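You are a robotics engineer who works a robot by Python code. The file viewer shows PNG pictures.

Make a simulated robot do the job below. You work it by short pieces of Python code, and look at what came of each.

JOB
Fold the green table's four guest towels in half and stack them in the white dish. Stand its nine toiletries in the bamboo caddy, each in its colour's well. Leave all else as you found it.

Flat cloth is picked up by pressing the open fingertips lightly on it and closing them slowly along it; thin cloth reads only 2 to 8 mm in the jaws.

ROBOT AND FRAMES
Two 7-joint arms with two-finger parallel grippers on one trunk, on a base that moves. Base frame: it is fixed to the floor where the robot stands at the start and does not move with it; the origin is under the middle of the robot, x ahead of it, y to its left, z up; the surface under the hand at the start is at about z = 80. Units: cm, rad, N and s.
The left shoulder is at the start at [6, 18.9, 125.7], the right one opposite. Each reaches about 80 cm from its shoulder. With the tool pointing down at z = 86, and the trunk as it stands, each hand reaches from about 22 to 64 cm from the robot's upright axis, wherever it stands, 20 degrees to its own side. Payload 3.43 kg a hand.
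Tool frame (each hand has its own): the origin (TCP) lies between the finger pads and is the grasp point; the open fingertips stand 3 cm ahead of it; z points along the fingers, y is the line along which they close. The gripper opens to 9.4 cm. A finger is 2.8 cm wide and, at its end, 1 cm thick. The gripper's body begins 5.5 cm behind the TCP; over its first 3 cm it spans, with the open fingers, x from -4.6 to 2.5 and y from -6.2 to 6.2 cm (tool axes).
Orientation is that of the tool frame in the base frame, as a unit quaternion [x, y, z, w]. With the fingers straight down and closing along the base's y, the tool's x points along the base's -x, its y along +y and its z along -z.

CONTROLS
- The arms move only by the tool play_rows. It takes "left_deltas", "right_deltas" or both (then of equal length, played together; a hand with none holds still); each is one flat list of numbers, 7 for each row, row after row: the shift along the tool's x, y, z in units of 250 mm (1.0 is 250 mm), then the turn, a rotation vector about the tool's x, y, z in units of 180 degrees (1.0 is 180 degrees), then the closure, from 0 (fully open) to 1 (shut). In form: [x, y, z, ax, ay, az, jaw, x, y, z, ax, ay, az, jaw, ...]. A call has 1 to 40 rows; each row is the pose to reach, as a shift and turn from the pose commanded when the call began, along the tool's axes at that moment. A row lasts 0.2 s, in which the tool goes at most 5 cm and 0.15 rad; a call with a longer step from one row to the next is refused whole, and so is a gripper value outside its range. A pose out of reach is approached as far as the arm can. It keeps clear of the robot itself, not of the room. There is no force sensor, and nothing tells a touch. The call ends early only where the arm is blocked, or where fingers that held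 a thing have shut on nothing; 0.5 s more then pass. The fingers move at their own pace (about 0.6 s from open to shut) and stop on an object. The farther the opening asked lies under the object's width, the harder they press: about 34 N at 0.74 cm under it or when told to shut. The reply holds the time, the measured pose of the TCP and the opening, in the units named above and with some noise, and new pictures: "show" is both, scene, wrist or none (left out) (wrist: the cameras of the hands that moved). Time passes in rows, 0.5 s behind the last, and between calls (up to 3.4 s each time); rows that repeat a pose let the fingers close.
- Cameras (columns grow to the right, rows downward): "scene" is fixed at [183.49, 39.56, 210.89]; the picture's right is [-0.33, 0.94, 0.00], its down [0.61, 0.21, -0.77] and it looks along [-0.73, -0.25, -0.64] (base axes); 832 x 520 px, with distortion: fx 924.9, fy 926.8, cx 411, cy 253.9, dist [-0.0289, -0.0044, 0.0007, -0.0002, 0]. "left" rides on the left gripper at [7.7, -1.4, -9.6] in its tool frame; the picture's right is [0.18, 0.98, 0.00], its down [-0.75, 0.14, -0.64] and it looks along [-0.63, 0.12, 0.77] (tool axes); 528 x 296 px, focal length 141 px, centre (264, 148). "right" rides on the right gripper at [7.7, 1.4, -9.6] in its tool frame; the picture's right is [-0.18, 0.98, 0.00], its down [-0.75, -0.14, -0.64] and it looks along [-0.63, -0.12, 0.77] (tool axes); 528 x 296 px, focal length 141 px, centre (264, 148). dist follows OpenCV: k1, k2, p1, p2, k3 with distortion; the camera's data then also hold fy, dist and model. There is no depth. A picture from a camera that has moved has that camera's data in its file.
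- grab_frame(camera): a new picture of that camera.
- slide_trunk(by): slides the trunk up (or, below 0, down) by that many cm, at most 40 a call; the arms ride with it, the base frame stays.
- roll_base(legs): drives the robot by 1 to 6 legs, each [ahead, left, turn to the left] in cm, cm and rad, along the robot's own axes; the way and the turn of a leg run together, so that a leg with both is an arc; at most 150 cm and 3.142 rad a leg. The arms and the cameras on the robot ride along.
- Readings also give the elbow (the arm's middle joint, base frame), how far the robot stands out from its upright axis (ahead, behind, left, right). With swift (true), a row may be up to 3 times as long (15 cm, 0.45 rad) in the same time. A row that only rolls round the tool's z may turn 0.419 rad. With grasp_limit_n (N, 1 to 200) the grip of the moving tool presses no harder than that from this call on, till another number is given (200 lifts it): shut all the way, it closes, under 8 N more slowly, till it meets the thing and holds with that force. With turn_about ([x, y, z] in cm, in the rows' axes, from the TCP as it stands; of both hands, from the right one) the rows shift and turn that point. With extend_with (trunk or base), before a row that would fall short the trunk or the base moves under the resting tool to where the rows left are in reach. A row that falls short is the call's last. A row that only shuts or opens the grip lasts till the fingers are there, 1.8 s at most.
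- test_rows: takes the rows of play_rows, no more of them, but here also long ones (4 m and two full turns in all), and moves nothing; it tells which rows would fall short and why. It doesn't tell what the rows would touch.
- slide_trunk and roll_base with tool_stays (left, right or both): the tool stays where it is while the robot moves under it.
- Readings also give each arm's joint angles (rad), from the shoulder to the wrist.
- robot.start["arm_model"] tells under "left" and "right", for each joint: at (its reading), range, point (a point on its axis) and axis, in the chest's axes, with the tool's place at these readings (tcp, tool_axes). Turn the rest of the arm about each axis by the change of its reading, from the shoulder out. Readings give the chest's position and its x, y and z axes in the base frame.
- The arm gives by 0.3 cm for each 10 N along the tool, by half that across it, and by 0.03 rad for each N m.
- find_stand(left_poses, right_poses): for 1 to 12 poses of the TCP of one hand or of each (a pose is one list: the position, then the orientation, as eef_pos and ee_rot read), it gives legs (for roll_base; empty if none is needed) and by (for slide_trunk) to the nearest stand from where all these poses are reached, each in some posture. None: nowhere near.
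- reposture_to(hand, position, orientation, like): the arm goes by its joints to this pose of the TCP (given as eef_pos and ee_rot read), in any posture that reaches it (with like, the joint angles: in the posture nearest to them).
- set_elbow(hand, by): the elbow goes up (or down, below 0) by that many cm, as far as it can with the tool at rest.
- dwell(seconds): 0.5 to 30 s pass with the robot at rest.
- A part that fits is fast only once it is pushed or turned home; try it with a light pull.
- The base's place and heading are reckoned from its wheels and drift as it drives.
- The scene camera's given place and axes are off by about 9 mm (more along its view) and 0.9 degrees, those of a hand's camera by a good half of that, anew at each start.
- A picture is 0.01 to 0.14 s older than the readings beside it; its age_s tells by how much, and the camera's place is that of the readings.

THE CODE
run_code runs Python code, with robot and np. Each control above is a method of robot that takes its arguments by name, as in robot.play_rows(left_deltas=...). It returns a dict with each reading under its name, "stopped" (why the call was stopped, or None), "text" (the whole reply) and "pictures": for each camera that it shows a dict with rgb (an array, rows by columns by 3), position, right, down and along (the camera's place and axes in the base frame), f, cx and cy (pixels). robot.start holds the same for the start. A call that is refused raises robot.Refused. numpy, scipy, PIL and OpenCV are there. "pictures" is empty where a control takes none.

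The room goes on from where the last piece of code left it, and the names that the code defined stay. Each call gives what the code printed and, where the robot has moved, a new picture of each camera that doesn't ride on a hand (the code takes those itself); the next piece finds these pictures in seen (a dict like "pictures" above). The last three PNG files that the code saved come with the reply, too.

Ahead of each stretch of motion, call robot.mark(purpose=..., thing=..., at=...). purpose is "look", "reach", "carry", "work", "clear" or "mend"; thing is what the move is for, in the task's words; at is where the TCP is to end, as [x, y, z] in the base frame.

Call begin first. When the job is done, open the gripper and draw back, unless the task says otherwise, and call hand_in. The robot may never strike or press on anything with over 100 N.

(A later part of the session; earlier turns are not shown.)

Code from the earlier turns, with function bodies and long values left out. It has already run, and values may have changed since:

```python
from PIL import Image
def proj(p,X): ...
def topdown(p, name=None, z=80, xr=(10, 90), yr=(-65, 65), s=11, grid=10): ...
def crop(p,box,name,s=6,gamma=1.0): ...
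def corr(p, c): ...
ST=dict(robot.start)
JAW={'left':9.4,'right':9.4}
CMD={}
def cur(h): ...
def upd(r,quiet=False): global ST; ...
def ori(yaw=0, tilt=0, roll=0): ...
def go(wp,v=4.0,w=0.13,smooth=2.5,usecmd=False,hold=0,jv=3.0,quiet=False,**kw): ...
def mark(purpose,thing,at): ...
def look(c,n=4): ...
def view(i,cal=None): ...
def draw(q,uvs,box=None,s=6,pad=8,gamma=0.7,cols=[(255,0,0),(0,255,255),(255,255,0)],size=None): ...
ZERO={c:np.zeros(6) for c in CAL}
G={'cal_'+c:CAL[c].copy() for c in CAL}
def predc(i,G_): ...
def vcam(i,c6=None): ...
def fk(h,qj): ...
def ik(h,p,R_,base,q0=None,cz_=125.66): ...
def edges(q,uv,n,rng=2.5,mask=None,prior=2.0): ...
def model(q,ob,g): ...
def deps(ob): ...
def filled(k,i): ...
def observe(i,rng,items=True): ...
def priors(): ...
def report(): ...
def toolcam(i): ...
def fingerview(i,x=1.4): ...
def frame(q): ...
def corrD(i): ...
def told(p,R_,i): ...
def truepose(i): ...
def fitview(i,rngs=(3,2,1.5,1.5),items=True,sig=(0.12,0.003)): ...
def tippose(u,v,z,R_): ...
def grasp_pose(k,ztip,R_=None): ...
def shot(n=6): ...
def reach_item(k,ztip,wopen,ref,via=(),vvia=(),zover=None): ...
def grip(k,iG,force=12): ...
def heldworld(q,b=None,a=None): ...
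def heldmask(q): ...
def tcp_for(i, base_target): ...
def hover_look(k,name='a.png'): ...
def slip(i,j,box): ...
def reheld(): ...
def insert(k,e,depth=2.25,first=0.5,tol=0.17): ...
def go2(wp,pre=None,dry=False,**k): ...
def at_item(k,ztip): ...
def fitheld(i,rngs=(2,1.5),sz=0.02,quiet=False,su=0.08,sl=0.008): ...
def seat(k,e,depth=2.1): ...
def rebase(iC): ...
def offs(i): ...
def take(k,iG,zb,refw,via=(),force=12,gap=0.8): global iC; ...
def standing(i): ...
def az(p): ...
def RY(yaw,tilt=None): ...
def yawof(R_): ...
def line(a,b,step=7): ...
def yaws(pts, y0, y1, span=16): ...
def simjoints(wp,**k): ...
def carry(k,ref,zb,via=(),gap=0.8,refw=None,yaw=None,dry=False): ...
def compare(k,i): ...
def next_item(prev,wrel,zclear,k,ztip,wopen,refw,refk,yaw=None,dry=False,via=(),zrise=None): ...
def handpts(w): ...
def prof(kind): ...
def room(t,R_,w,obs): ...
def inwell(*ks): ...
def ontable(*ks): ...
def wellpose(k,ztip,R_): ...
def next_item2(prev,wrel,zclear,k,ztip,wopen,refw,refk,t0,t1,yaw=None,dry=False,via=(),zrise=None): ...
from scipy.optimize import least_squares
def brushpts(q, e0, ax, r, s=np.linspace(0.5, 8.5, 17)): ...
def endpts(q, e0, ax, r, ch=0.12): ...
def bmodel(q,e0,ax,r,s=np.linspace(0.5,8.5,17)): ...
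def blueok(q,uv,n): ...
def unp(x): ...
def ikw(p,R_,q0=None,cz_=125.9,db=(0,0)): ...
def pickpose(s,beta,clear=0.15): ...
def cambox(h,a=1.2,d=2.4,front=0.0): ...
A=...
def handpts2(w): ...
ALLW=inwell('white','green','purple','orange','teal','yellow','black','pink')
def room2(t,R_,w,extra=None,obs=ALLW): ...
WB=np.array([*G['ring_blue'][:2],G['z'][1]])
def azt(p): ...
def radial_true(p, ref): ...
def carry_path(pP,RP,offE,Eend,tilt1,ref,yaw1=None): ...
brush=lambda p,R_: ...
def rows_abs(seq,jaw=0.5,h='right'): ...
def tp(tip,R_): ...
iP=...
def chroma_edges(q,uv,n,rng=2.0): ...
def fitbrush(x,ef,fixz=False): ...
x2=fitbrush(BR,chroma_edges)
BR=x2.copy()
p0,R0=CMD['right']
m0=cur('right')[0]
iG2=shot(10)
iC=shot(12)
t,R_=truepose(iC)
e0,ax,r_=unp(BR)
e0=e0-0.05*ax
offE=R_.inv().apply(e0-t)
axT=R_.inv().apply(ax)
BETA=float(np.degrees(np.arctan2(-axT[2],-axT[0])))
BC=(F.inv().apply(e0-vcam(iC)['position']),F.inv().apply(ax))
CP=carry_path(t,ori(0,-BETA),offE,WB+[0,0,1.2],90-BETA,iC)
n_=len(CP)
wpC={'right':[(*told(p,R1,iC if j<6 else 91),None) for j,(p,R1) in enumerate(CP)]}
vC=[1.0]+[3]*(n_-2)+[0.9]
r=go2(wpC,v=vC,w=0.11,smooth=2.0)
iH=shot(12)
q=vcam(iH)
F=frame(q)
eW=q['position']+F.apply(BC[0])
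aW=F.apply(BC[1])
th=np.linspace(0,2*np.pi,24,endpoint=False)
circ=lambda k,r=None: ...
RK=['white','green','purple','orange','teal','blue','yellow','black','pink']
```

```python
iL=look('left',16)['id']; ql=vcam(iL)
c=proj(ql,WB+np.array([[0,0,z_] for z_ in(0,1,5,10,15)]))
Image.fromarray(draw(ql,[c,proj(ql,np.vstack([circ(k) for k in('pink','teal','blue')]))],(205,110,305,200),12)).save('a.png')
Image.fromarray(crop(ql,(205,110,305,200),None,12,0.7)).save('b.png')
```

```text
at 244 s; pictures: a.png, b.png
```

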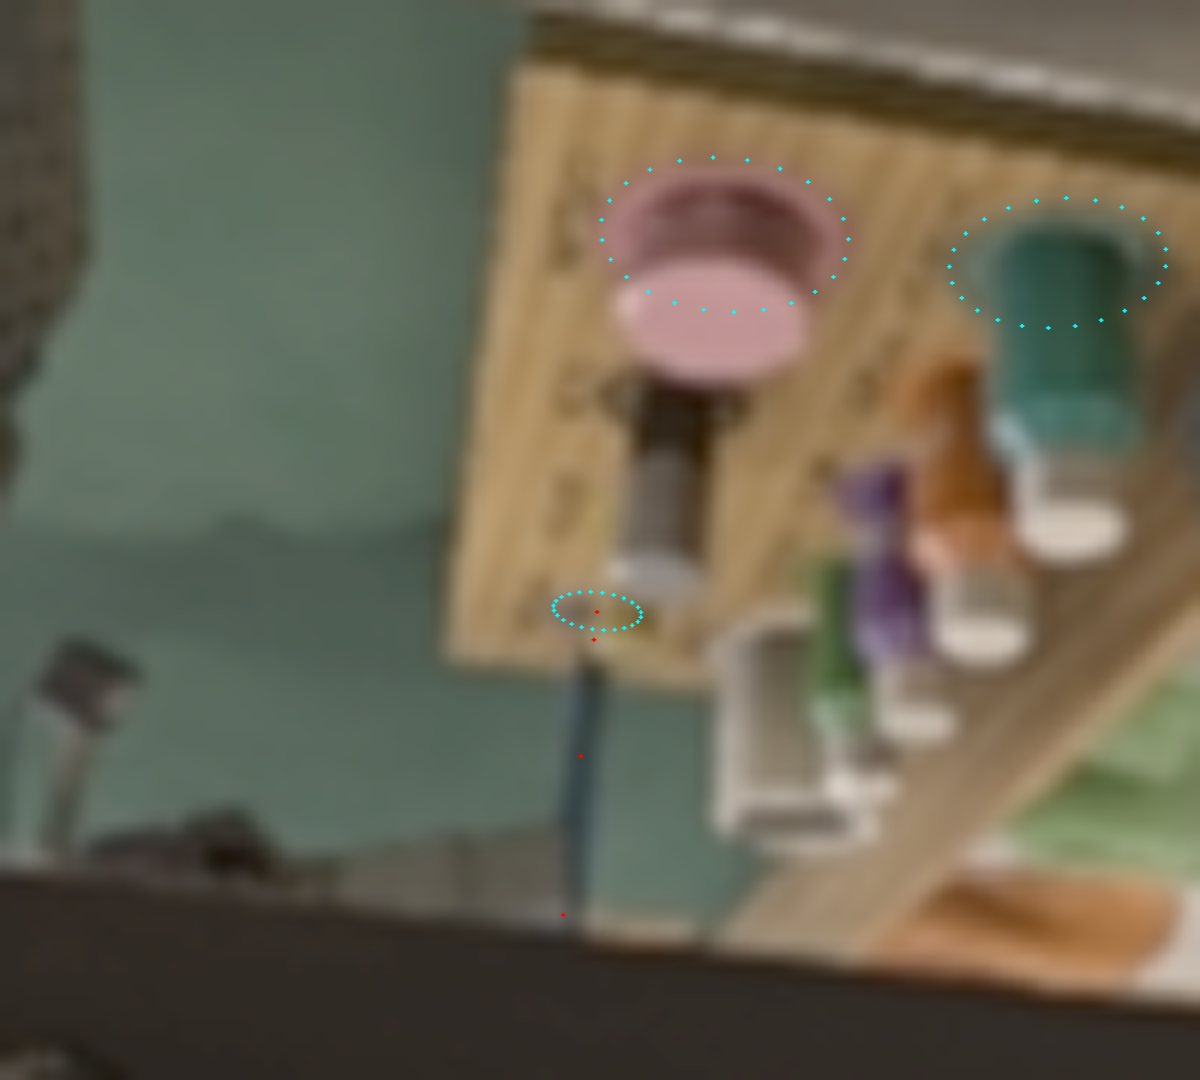

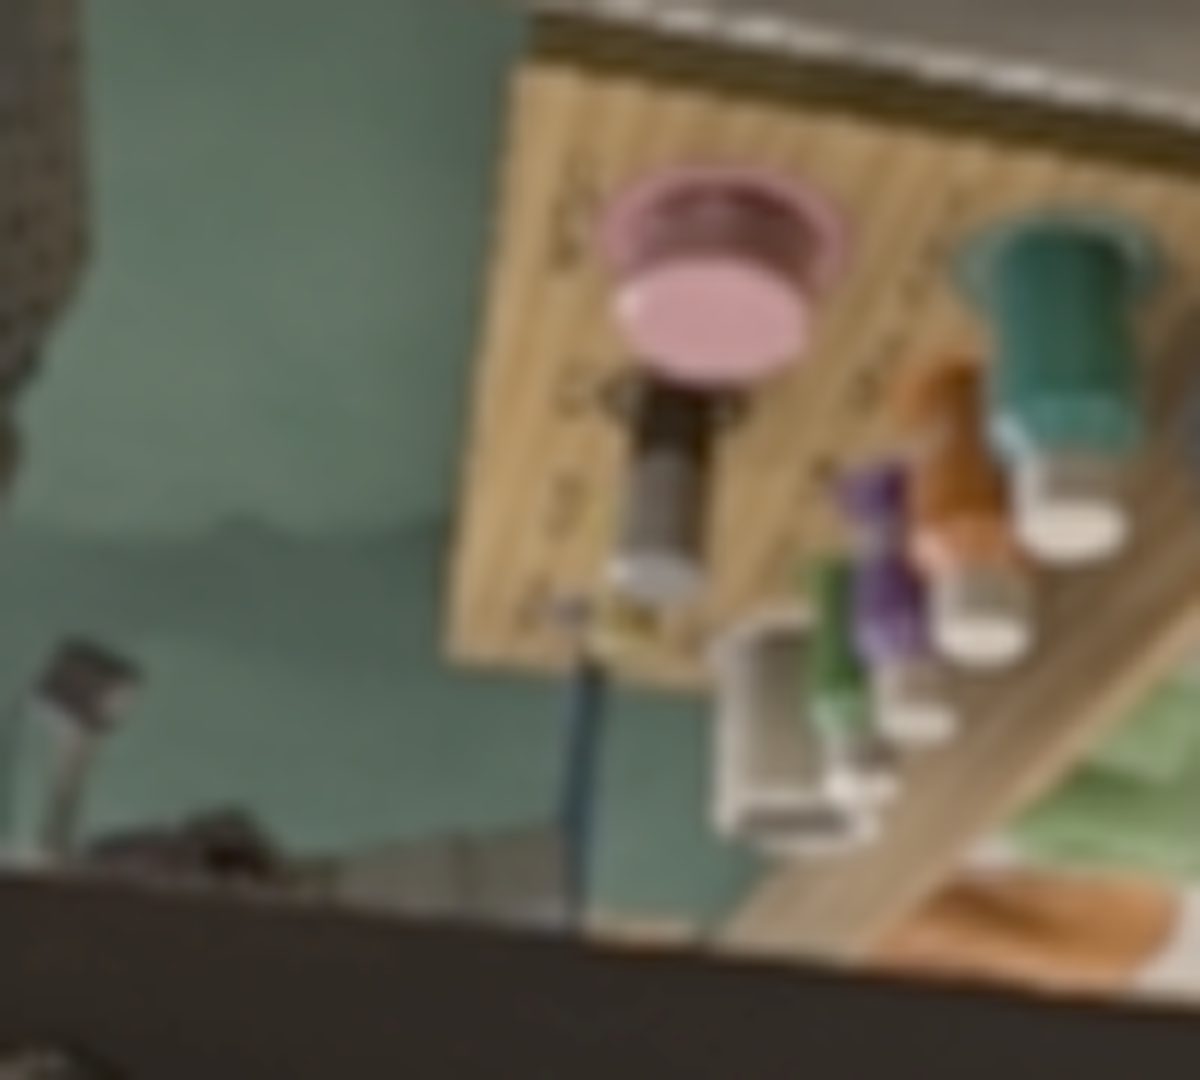

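```python
def occluded(q,X,brush=None):
    c=q['position']; occ=np.zeros(len(X),bool); lam=np.linspace(0.02,0.995,150)[:,None,None]; S=c+lam*(X-c)
    for name,(p,kind,z0) in ALLW.items():
        r,z=prof(kind); d=np.linalg.norm(S[...,:2]-p,axis=-1); occ|=((d<r.max()+0.3)&(S[...,2]<z0+z.max())).any(0)
    if brush is not None: occ|=((np.linalg.norm(S[...,:2]-brush[:2],axis=-1)<0.85)&(S[...,2]>brush[2]-0.15)).any(0)
    return occ
def ringset(q,brush):
    th=np.linspace(0,2*np.pi,48,endpoint=False); out=[]
    for k,r in [(k,G['ring_'+k][2]) for k in RK]+[('blue',G['hole_blue'][0])]:
        d=np.stack([np.cos(th),np.sin(th),0*th],1); X=np.array([*G['ring_'+k][:2],G['z'][1]])+r*d
        out.append((k,X,d,~occluded(q,X,brush)))
    return out
def fitlow(i,c0=None,rngs=(3,2,1.2,1.2),sig=(0.25,0.004)):
    q0=view(i,ZERO); pc=predc(i,G)[0]; c=pc.copy() if c0 is None else c0.copy()
    for rng in rngs:
        q=corr(q0,c); e=q['position']+frame(q).apply(BC[0]); obs=[]
        for k,X,d,vis in ringset(q,e):
            uv=proj(q,X); tg=proj(q,X+0.02*np.cross([0,0,1],d))-uv; tg/=np.linalg.norm(tg,axis=1,keepdims=True)+1e-9; n=np.stack([-tg[:,1],tg[:,0]],1)
            n*=np.sign((n*(proj(q,X+0.02*d)-uv)).sum(1))[:,None]
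            off,st,ok=edges(q,uv,n,rng); ok&=vis&(st>4); obs.append((k,X,uv+off[:,None]*n,n,ok))
        def f(x):
            q=corr(q0,x[:6]); r=np.concatenate([(((proj(q,X)-P)*n).sum(1)+(x[6] if j<9 else x[7]))[ok]/0.5 for j,(k,X,P,n,ok) in enumerate(obs)])
            r=np.sign(r)*np.sqrt(2*(np.sqrt(1+r*r)-1)); return np.r_[r,(x[:6]-pc)/np.repeat(sig,3),x[6:]/0.2]
        s=least_squares(f,np.r_[c,0,0],x_scale=[.1]*3+[.003]*3+[.2,.2]); c=s.x[:6]
    G['v%d'%i]=c; q=vcam(i); F=frame(q); e=q['position']+F.apply(BC[0])
    C=np.linalg.inv(s.jac.T@s.jac)[:6,:6]; E=lambda c:(lambda q:q['position']+frame(q).apply(BC[0]))(corr(q0,c)); J=np.stack([(E(c+1e-4*np.eye(6)[a])-E(c))/1e-4 for a in range(6)],1)
    print('dc',c-pc,'bias',s.x[6:],'end-well',e-WB,'sd',np.sqrt(np.diag(J@C@J.T)),'axis',F.apply(BC[1]),{k+str(j):int(ok.sum()) for j,(k,X,P,n,ok) in enumerate(obs) if ok.any()})
    A=np.vstack([P[ok] for k,X,P,n,ok in obs]); B=np.vstack([proj(q,X)[ok] for k,X,P,n,ok in obs]+[bmodel(q,e,F.apply(BC[1]),BR[5])[0]])
    Image.fromarray(draw(q,[A,B],(195,0,395,85),8,cols=[(0,255,255),(255,0,0)])).save('a.png')
    return e-WB
G['v%d'%iH]=predc(iH,G)[0]
# start from the prediction lifted by the 2 px seen above
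c0=predc(iH,G)[0].copy(); c0[:3]+=frame(view(iH,ZERO)).inv().apply([0,0,0.13])
e=fitlow(iH,c0,rngs=(2,1.5,1.2,1.2))
Image.fromarray(np.hstack([crop(view(j),(225,15,290,150),None,7,0.6) for j in (iC,iH)])).save('b.png')
```

```text
dc [ 0.049  0.084  0.091  0.001 -0.001 -0.001] bias [ 0.031 -0.109] end-well [0.105 0.057 1.118] sd [0.04  0.009 0.015] axis [ 0.002 -0.001  1.   ] {'white0': 16, 'green1': 31, 'purple2': 15, 'orange3': 10, 'blue5': 35, 'yellow6': 9, 'blue9': 48}
at 244 s; pictures: a.png, b.png
```

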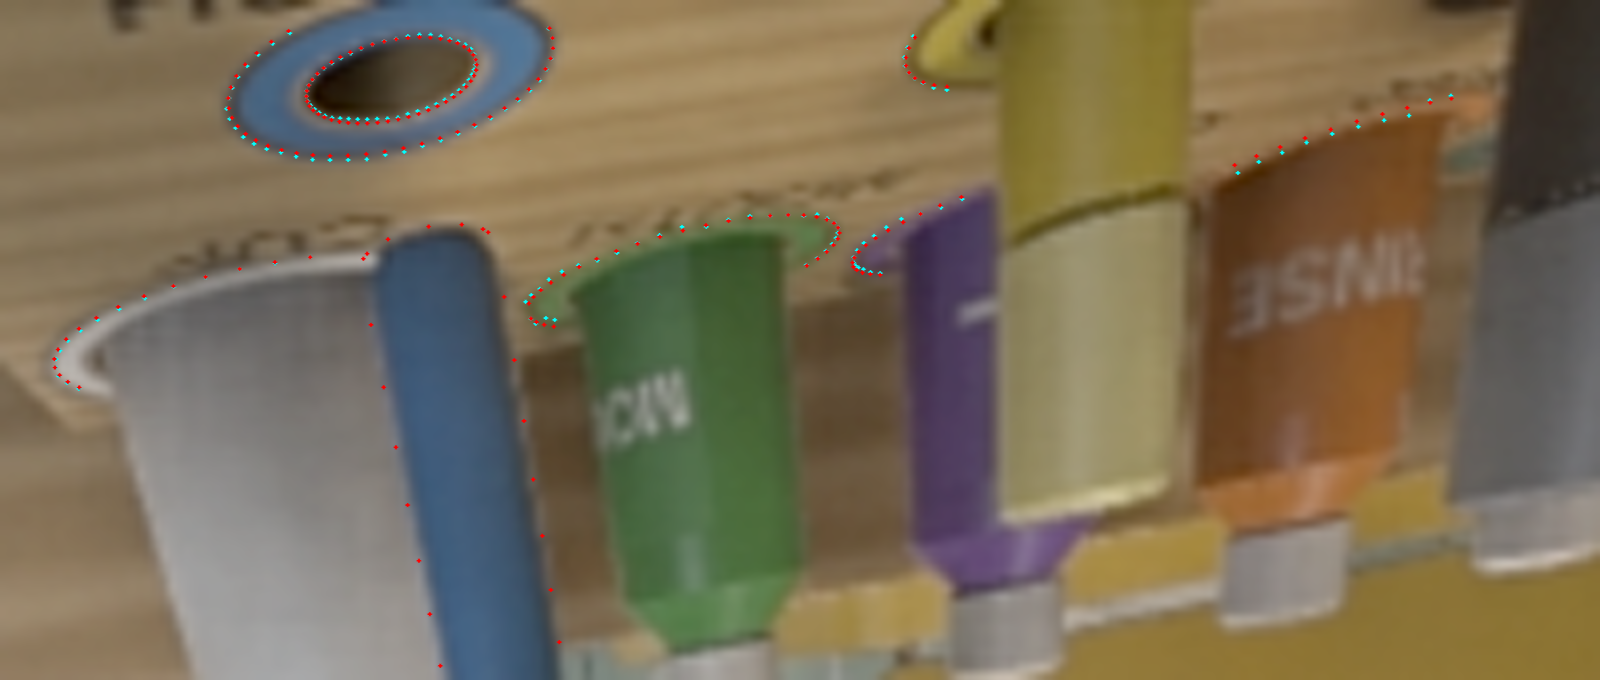

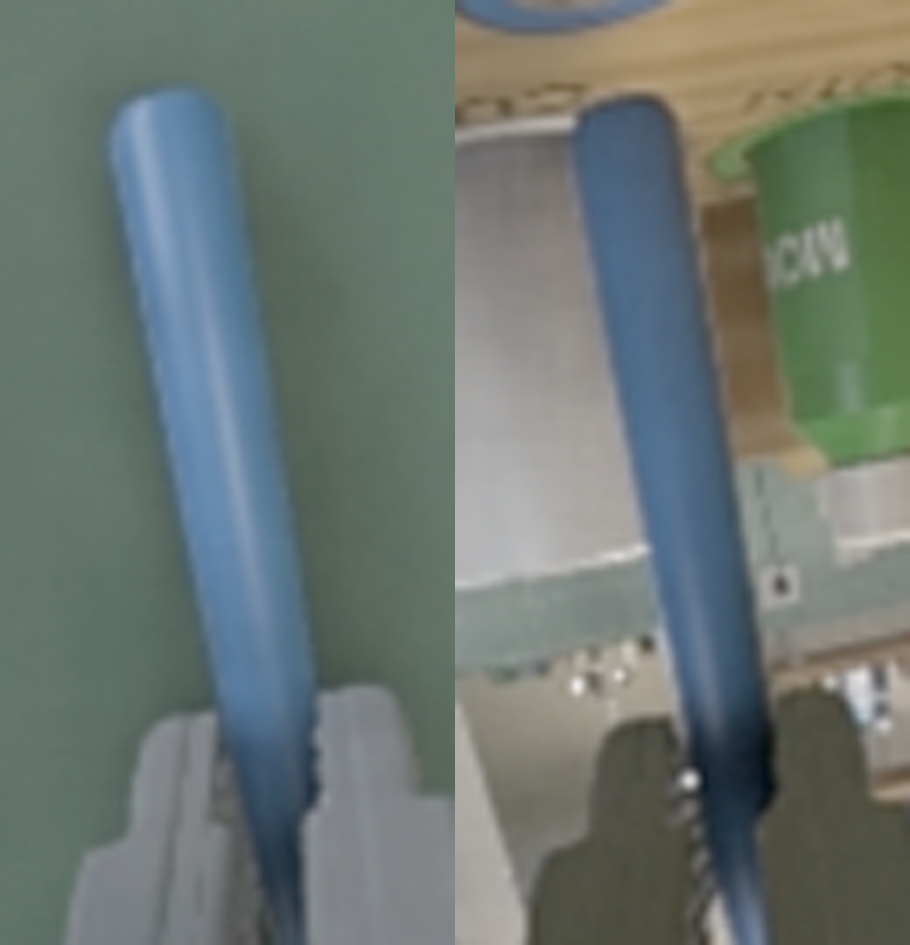

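```python
p0,R0=CMD['right']; m0=cur('right')[0]; d=np.array([-0.085,-0.05,0])
mark('carry','toothbrush',p0+d-[0,0,e[2]+2.0])
go({'right':[(p0+d-[0,0,0.4],R0,None),(p0+d-[0,0,e[2]+0.4],R0,None)]},v=0.45,smooth=1,usecmd=True,quiet=True)
print('lag',cur('right')[0]-(m0+d-[0,0,e[2]+0.4]),ST['stopped'],ST['right_gripper_width'])
iI=shot(12); c0=predc(iI,G)[0]+G['v%d'%iH]-predc(iH,G)[0]
e2=fitlow(iI,c0,rngs=(2,1.2,1.2))
Image.fromarray(crop(view(iI),(215,10,285,70),None,16,0.6)).save('b.png')
```

```text
lag [0.044 0.045 0.078] None 1.22
dc [ 0.052  0.06   0.075  0.001 -0.001  0.   ] bias [-0.071  0.165] end-well [ 0.058  0.042 -0.351] sd [0.033 0.012 0.009] axis [ 0.    -0.002  1.   ] {'white0': 16, 'green1': 30, 'purple2': 14, 'orange3': 9, 'blue5': 37, 'yellow6': 35, 'black7': 21, 'pink8': 8, 'blue9': 13}
at 245 s; pictures: scene, a.png, b.png
```

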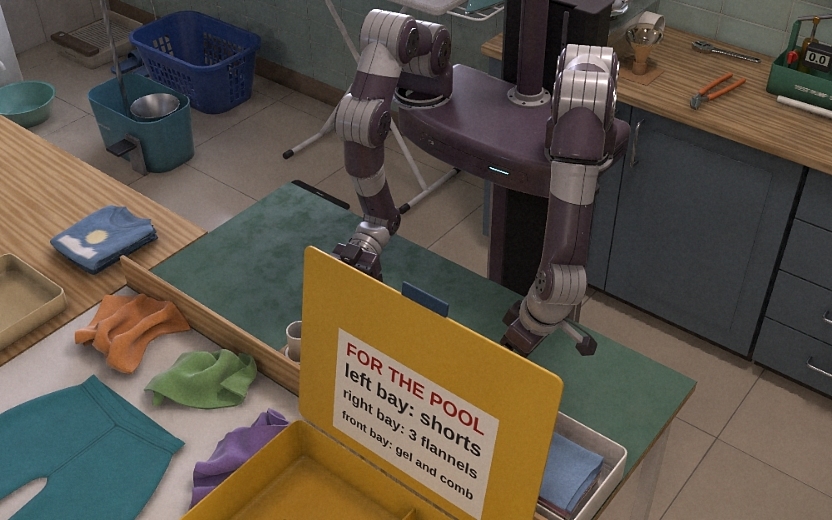

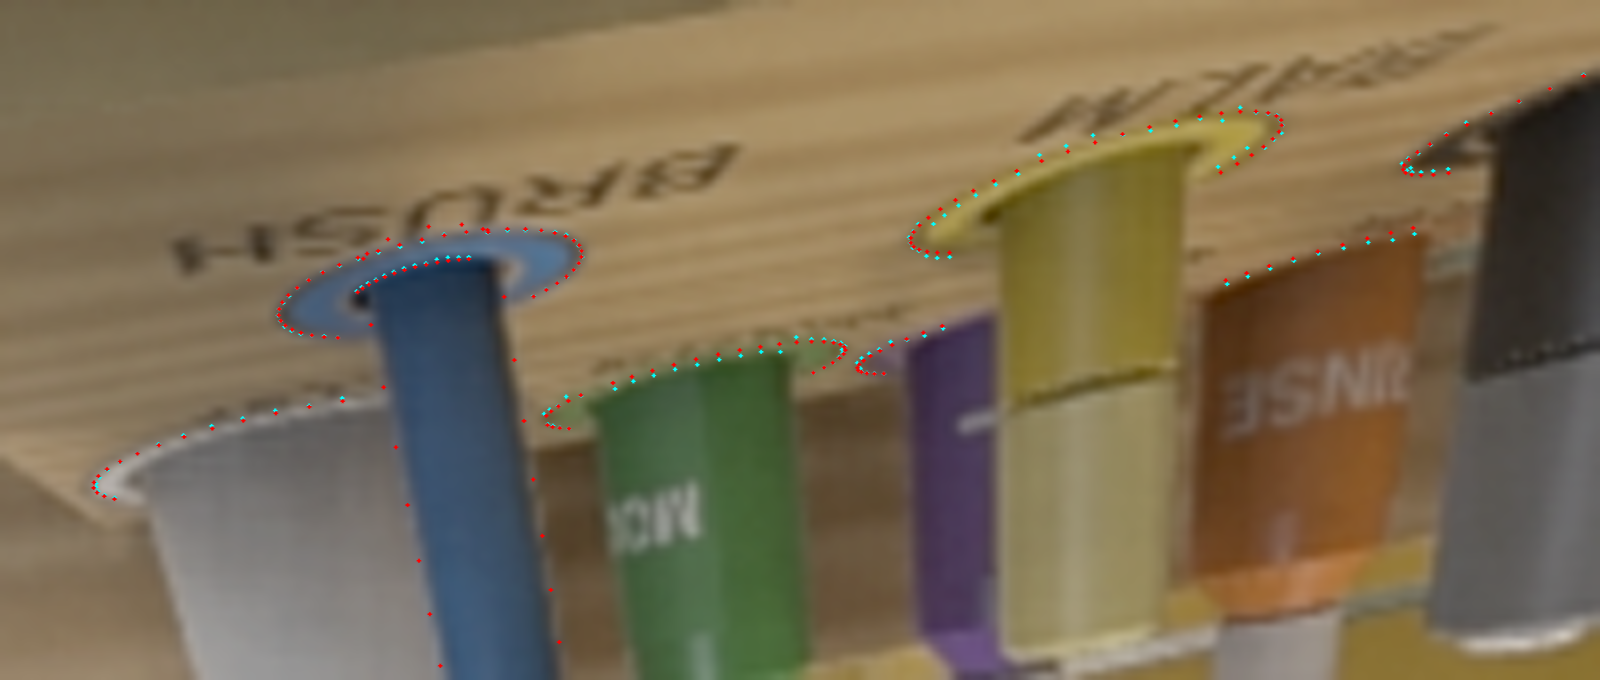

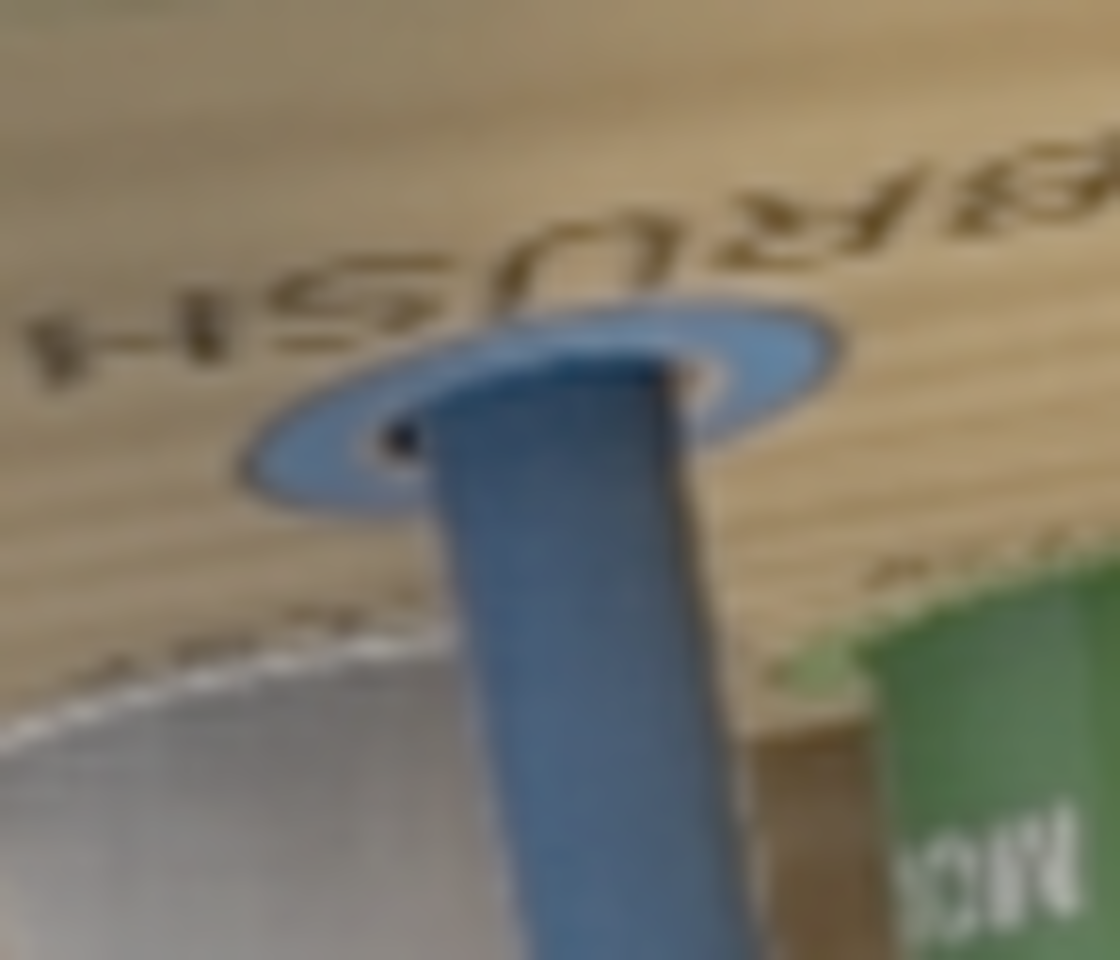

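```python
iL=look('left',12)['id']; ql=vcam(iL); t,R_=truepose(iI); B=t+R_.apply(cambox('right',1.2,2.7)); print(B.round(1)); print(room2(t-[0,0,1.7],R_,1.3))
Image.fromarray(draw(ql,[proj(ql,B)],(195,145,275,200),14)).save('a.png')
```

```text
[[53.   2.  84.7]
 [50.5  1.8 83.5]
 [52.5  4.3 85.1]
 [50.1  4.1 83.9]
 [52.   1.5 86.8]
 [49.5  1.2 85.6]
 [51.5  3.8 87.2]
 [49.1  3.5 86. ]]
{'table': 1.52}
at 245 s; pictures: a.png
```

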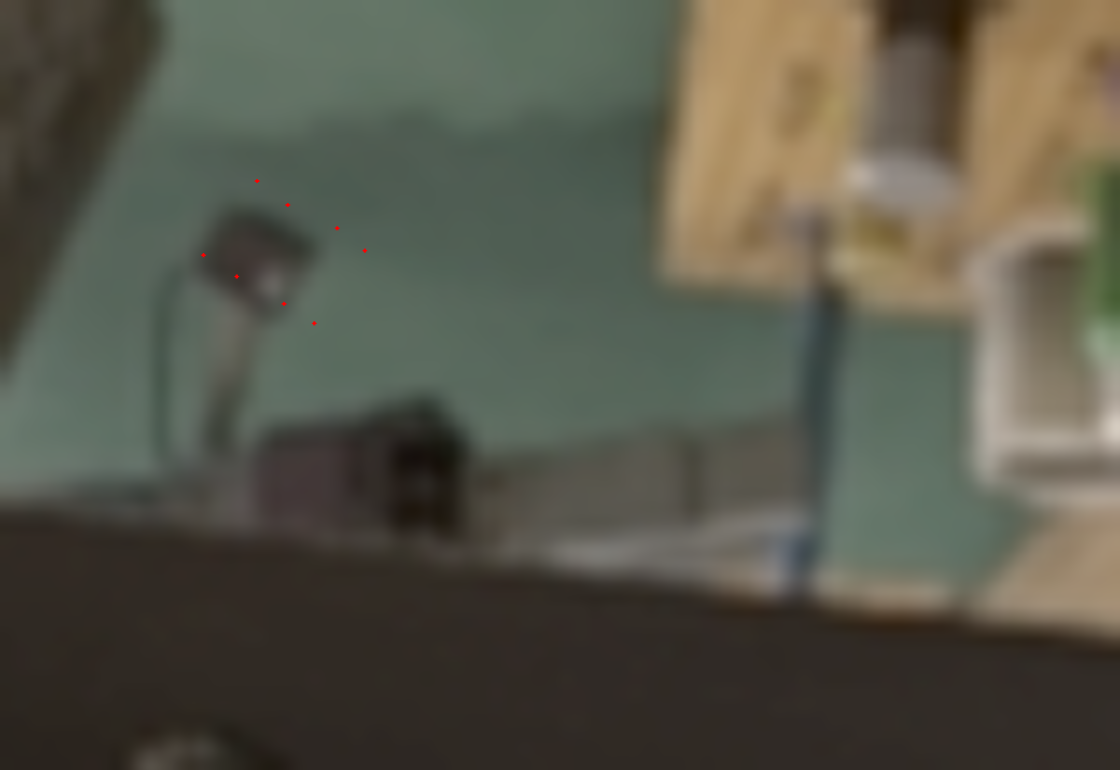

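```python
p0,R0=CMD['right']; m0=cur('right')[0]; d=np.array([-0.04,-0.04,-1.72])
mark('carry','toothbrush',p0+d)
go({'right':[(p0+d,R0,None)]},v=0.7,smooth=1,usecmd=True,quiet=True)
print('lag',cur('right')[0]-(m0+d),ST['stopped'],ST['right_gripper_width'])
iJ=shot(12); G['v%d'%iJ]=predc(iJ,G)[0]+G['v%d'%iI]-predc(iI,G)[0]; q=vcam(iJ); print(q['position']+frame(q).apply(BC[0])-WB)
Image.fromarray(draw(q,[proj(q,np.vstack([circ(k) for k in('blue','yellow')]))],(195,0,395,150),7)).save('a.png')
Image.fromarray(np.hstack([crop(view(j),(235,60,295,190),None,7,0.6) for j in (iH,iJ)])).save('b.png')
```

```text
lag [-0.041 -0.001 -0.02 ] None 1.22
[-0.022  0.011 -2.1  ]
at 246 s; pictures: scene, a.png, b.png
```

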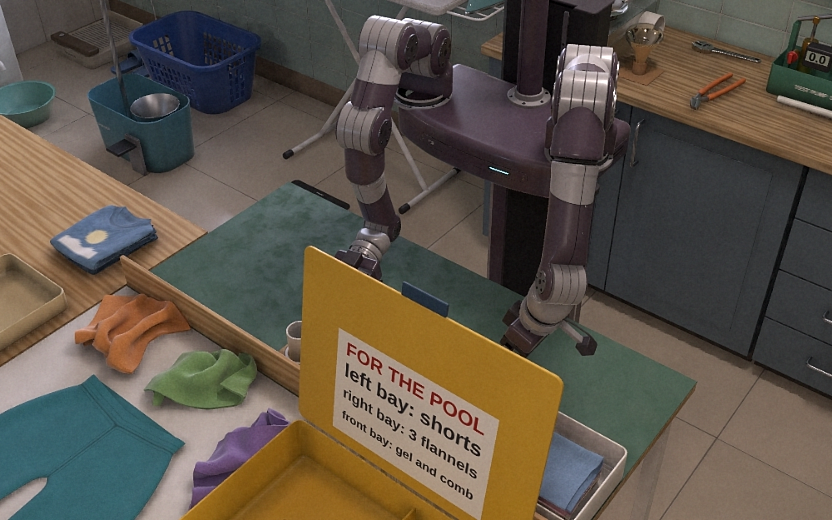

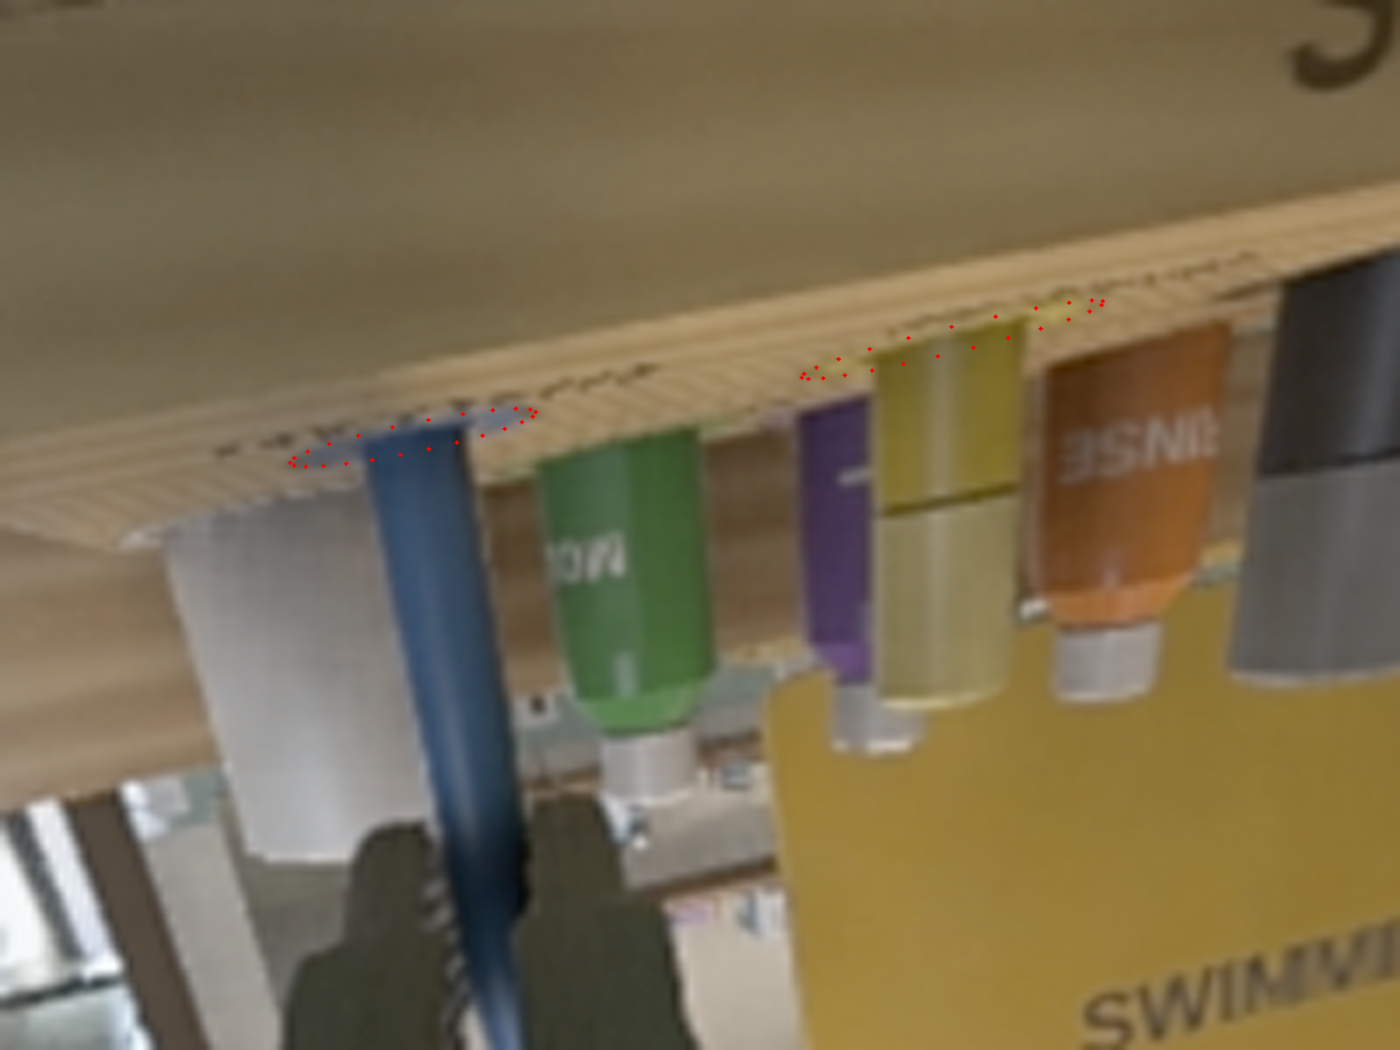

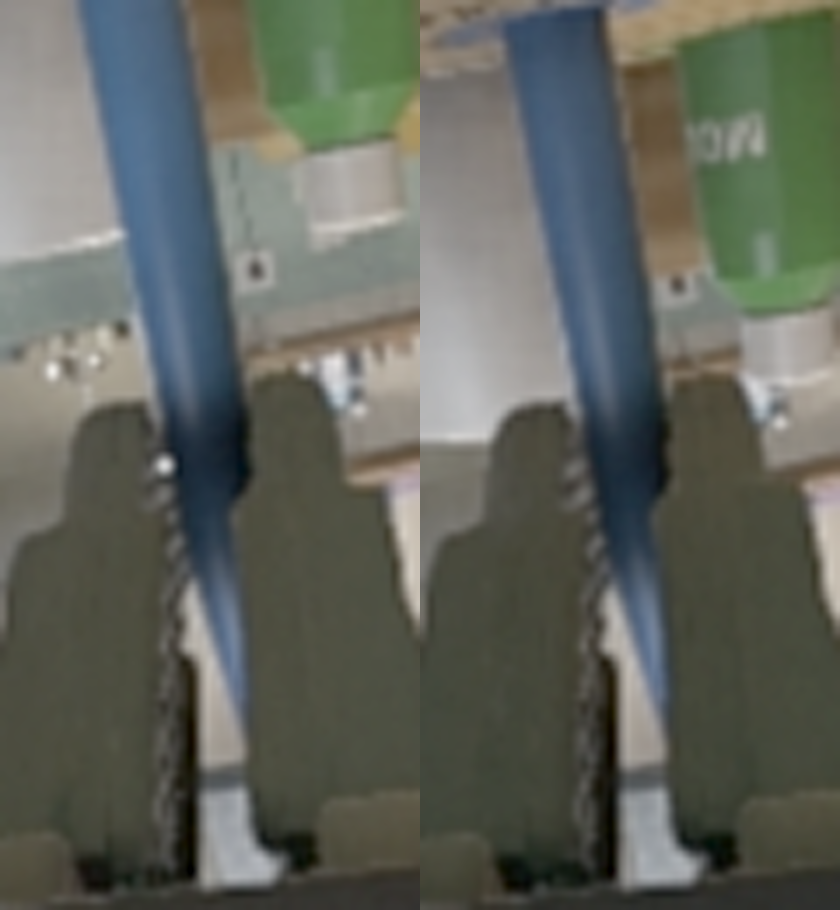

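```python
p0,R0=CMD['right']; z_=R0.apply([0,0,1]); JAW['right']=1.25
pE=np.array([54,6,101.]); RE=RY(azt(pE),35)
wpE={'right':[(p0,R0,3.6),(p0-2.5*z_,R0,4.4),(p0-4.5*z_+[0,0,1.0],RY(yawof(R0),73),6),(pE,RE,9.4)]}
simjoints(wpE,v=[1,1.5,2.5,3],smooth=1.5,jv=1.3)
mark('clear','toothbrush',pE)
r=go2(wpE,v=[1,1.5,2.5,3],smooth=1.5,jv=1.3,usecmd=True)
iE=shot(10); iL=look('left',10)['id']
Image.fromarray(crop(view(iE),(0,0,528,296),None,3,0.7)).save('a.png')
Image.fromarray(crop(view(iL),(0,0,528,296),None,3,0.7)).save('b.png')
```

```text
q5 [-0.   -0.   -0.01 -0.01 -0.01 -0.01 -0.    0.    0.01  0.01  0.   -0.  ]
q6 [-1.66 -1.66 -1.68 -1.71 -1.73 -1.68 -1.57 -1.43 -1.25 -1.05 -0.85 -0.77]
left [ 63.99  44.7  100.99] x [ 0.007  0.94  -0.342] z [ 0.002 -0.342 -0.94 ] w 9.4 q [0.454, 0.733, 0.375, 1.48, 0.459, 0.766, -2.403]
right [ 53.85   6.1  100.87] x [-0.76  -0.296 -0.579] z [ 0.542  0.203 -0.815] w 9.22 q [-0.382, 0.288, 0.827, 2.197, 0.021, -0.789, -0.003]
base [18.93 13.38] 0.0093 chest z 125.76 t 249.2
at 249 s; pictures: scene, a.png, b.png
```

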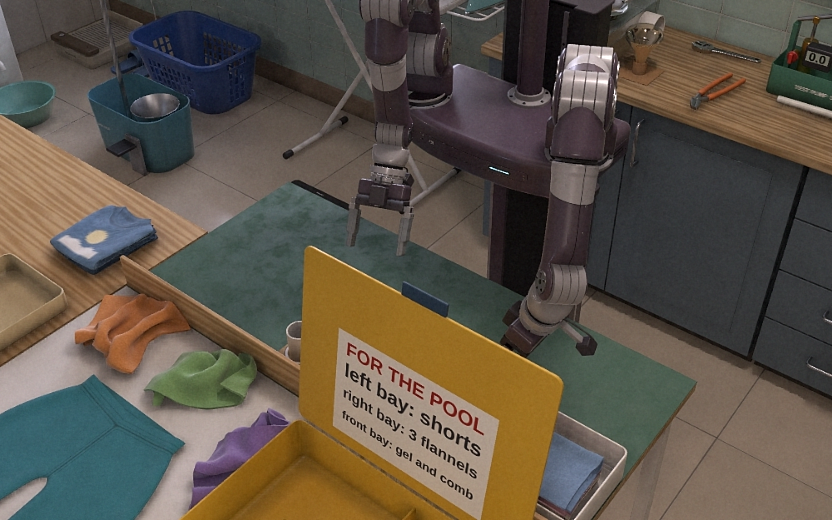

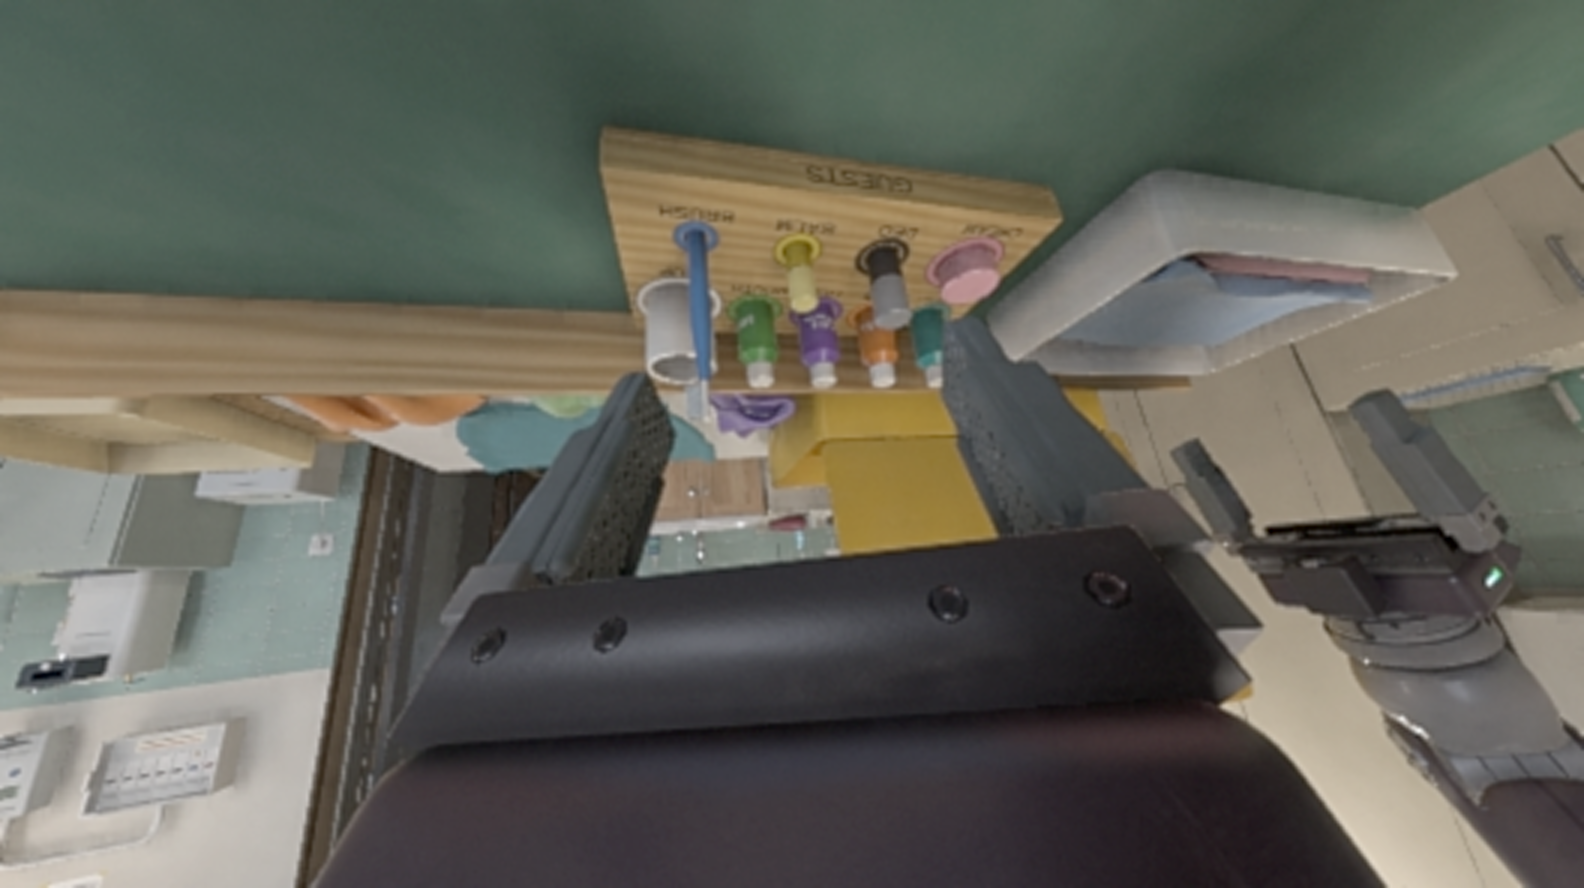

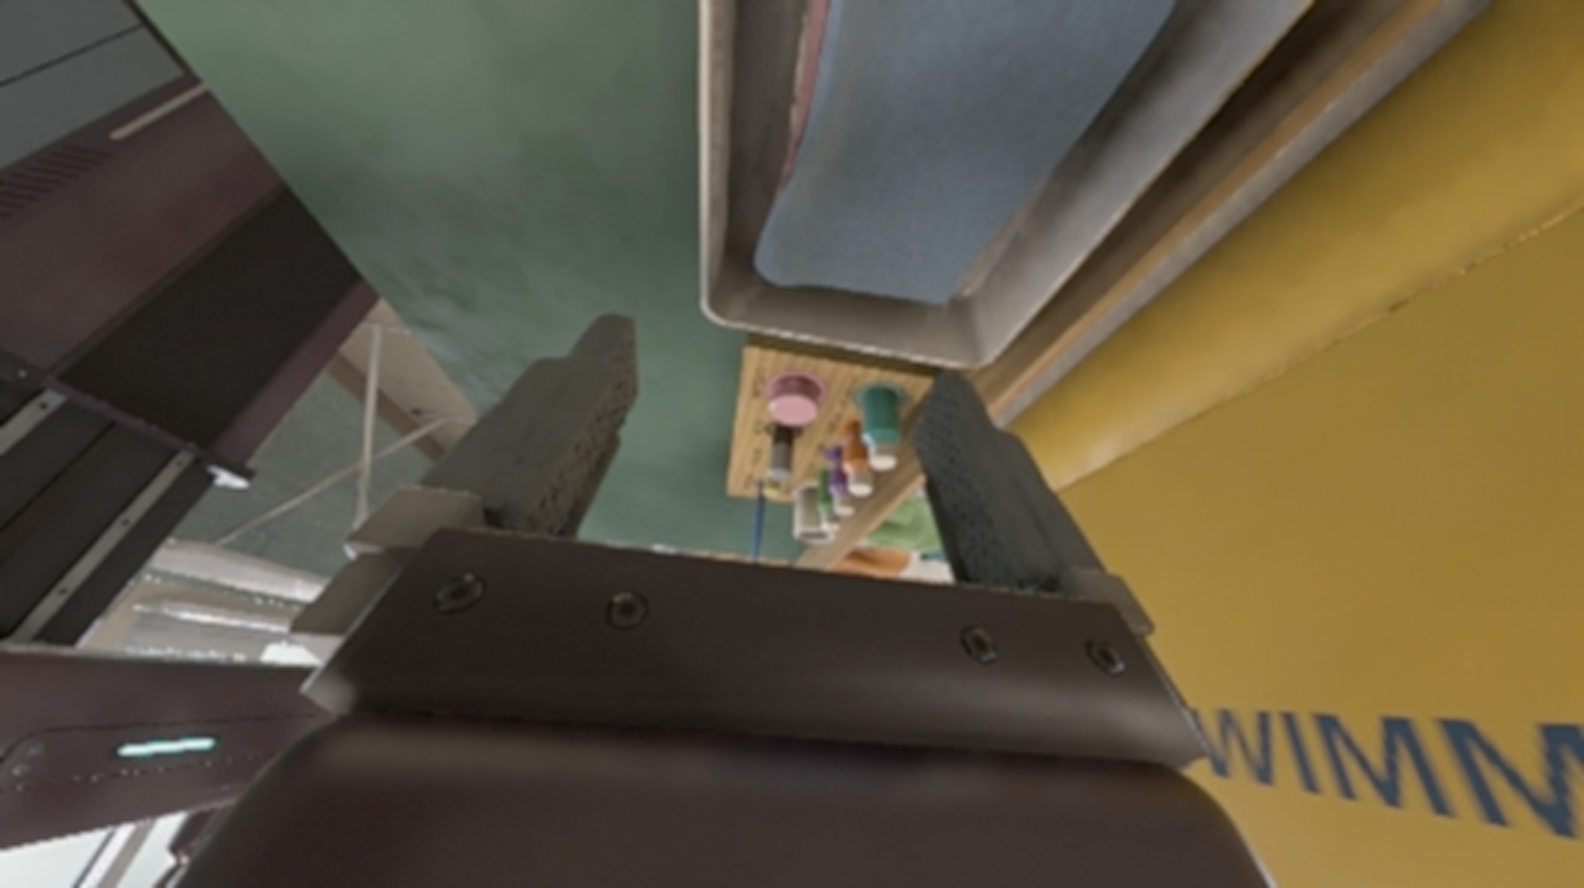

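```python
fitview(iE)
iS2=look('scene',8)['id']
A=view(0)['rgb'].astype(float); B=view(iS2)['rgb'].astype(float)
Image.fromarray(np.vstack([A,B]).astype(np.uint8)).save('a.png')
im1=crop(view(iE),(325,45,495,135),None,7,0.7)[::-1,::-1]; im2=crop(view(iP),(295,60,500,205),None,5,0.7)[::-1,::-1]
Wd_=max(im1.shape[1],im2.shape[1]); pad=lambda im:np.pad(im,((0,0),(0,Wd_-im.shape[1]),(0,0)))
Image.fromarray(np.vstack([pad(im1),pad(im2)])).save('b.png')
im3=topdown(vcam(iL),None,z=85,xr=(56,81),yr=(32,60),s=30,grid=5); im4=crop(view(iS2),(520,400,640,520),None,6,0.7)
H_=max(im3.shape[0],im4.shape[0]); padh=lambda im:np.pad(im,((0,H_-im.shape[0]),(0,0),(0,0)))
Image.fromarray(np.hstack([padh(im3),padh(im4)])).save('c.png')
```

```text
Traceback (most recent call last):
  File "code103", line 1, in <module>
    fitview(iE)
    ~~~~~~~^^^^
  File "code44", line 12, in fitview
    ob=observe(i,rng,items)
  File "code42", line 36, in observe
    uv,n,P_=model(q,ob,G); D=np.linalg.norm(P_.mean(0)-q['position'])
            ~~~~~^^^^^^^^
  File "code42", line 24, in model
    r_=g['ring_'+k]; rr=r_[2] if t=='ring' else g['hole_'+k][0]; c=np.array([r_[0],r_[1],g['z'][1]]); uv,n=circ(q,c,rr,TH)
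                                                                                                           ~~~~^^^^^^^^^^^
TypeError: <lambda>() takes from 1 to 2 positional arguments but 4 were given
at 249 s; pictures: none, as the robot has not moved
```

```python
iS2=look('scene',8)['id']
A=view(0)['rgb'].astype(float); B=view(iS2)['rgb'].astype(float)
Image.fromarray(np.vstack([A,B]).astype(np.uint8)).save('a.png')
im1=crop(view(iE),(325,45,495,135),None,7,0.7)[::-1,::-1]; im2=crop(view(iP),(295,60,500,205),None,5,0.7)[::-1,::-1]
Wd_=max(im1.shape[1],im2.shape[1]); pad=lambda im:np.pad(im,((0,0),(0,Wd_-im.shape[1]),(0,0)))
Image.fromarray(np.vstack([pad(im1),pad(im2)])).save('b.png')
im3=topdown(vcam(iL),None,z=85,xr=(56,81),yr=(32,60),s=30,grid=5); im4=crop(view(iS2),(520,400,640,520),None,6,0.7)
H_=max(im3.shape[0],im4.shape[0]); padh=lambda im:np.pad(im,((0,H_-im.shape[0]),(0,0),(0,0)))
Image.fromarray(np.hstack([padh(im3),padh(im4)])).save('c.png')
```

```text
at 249 s; pictures: a.png, b.png, c.png
```

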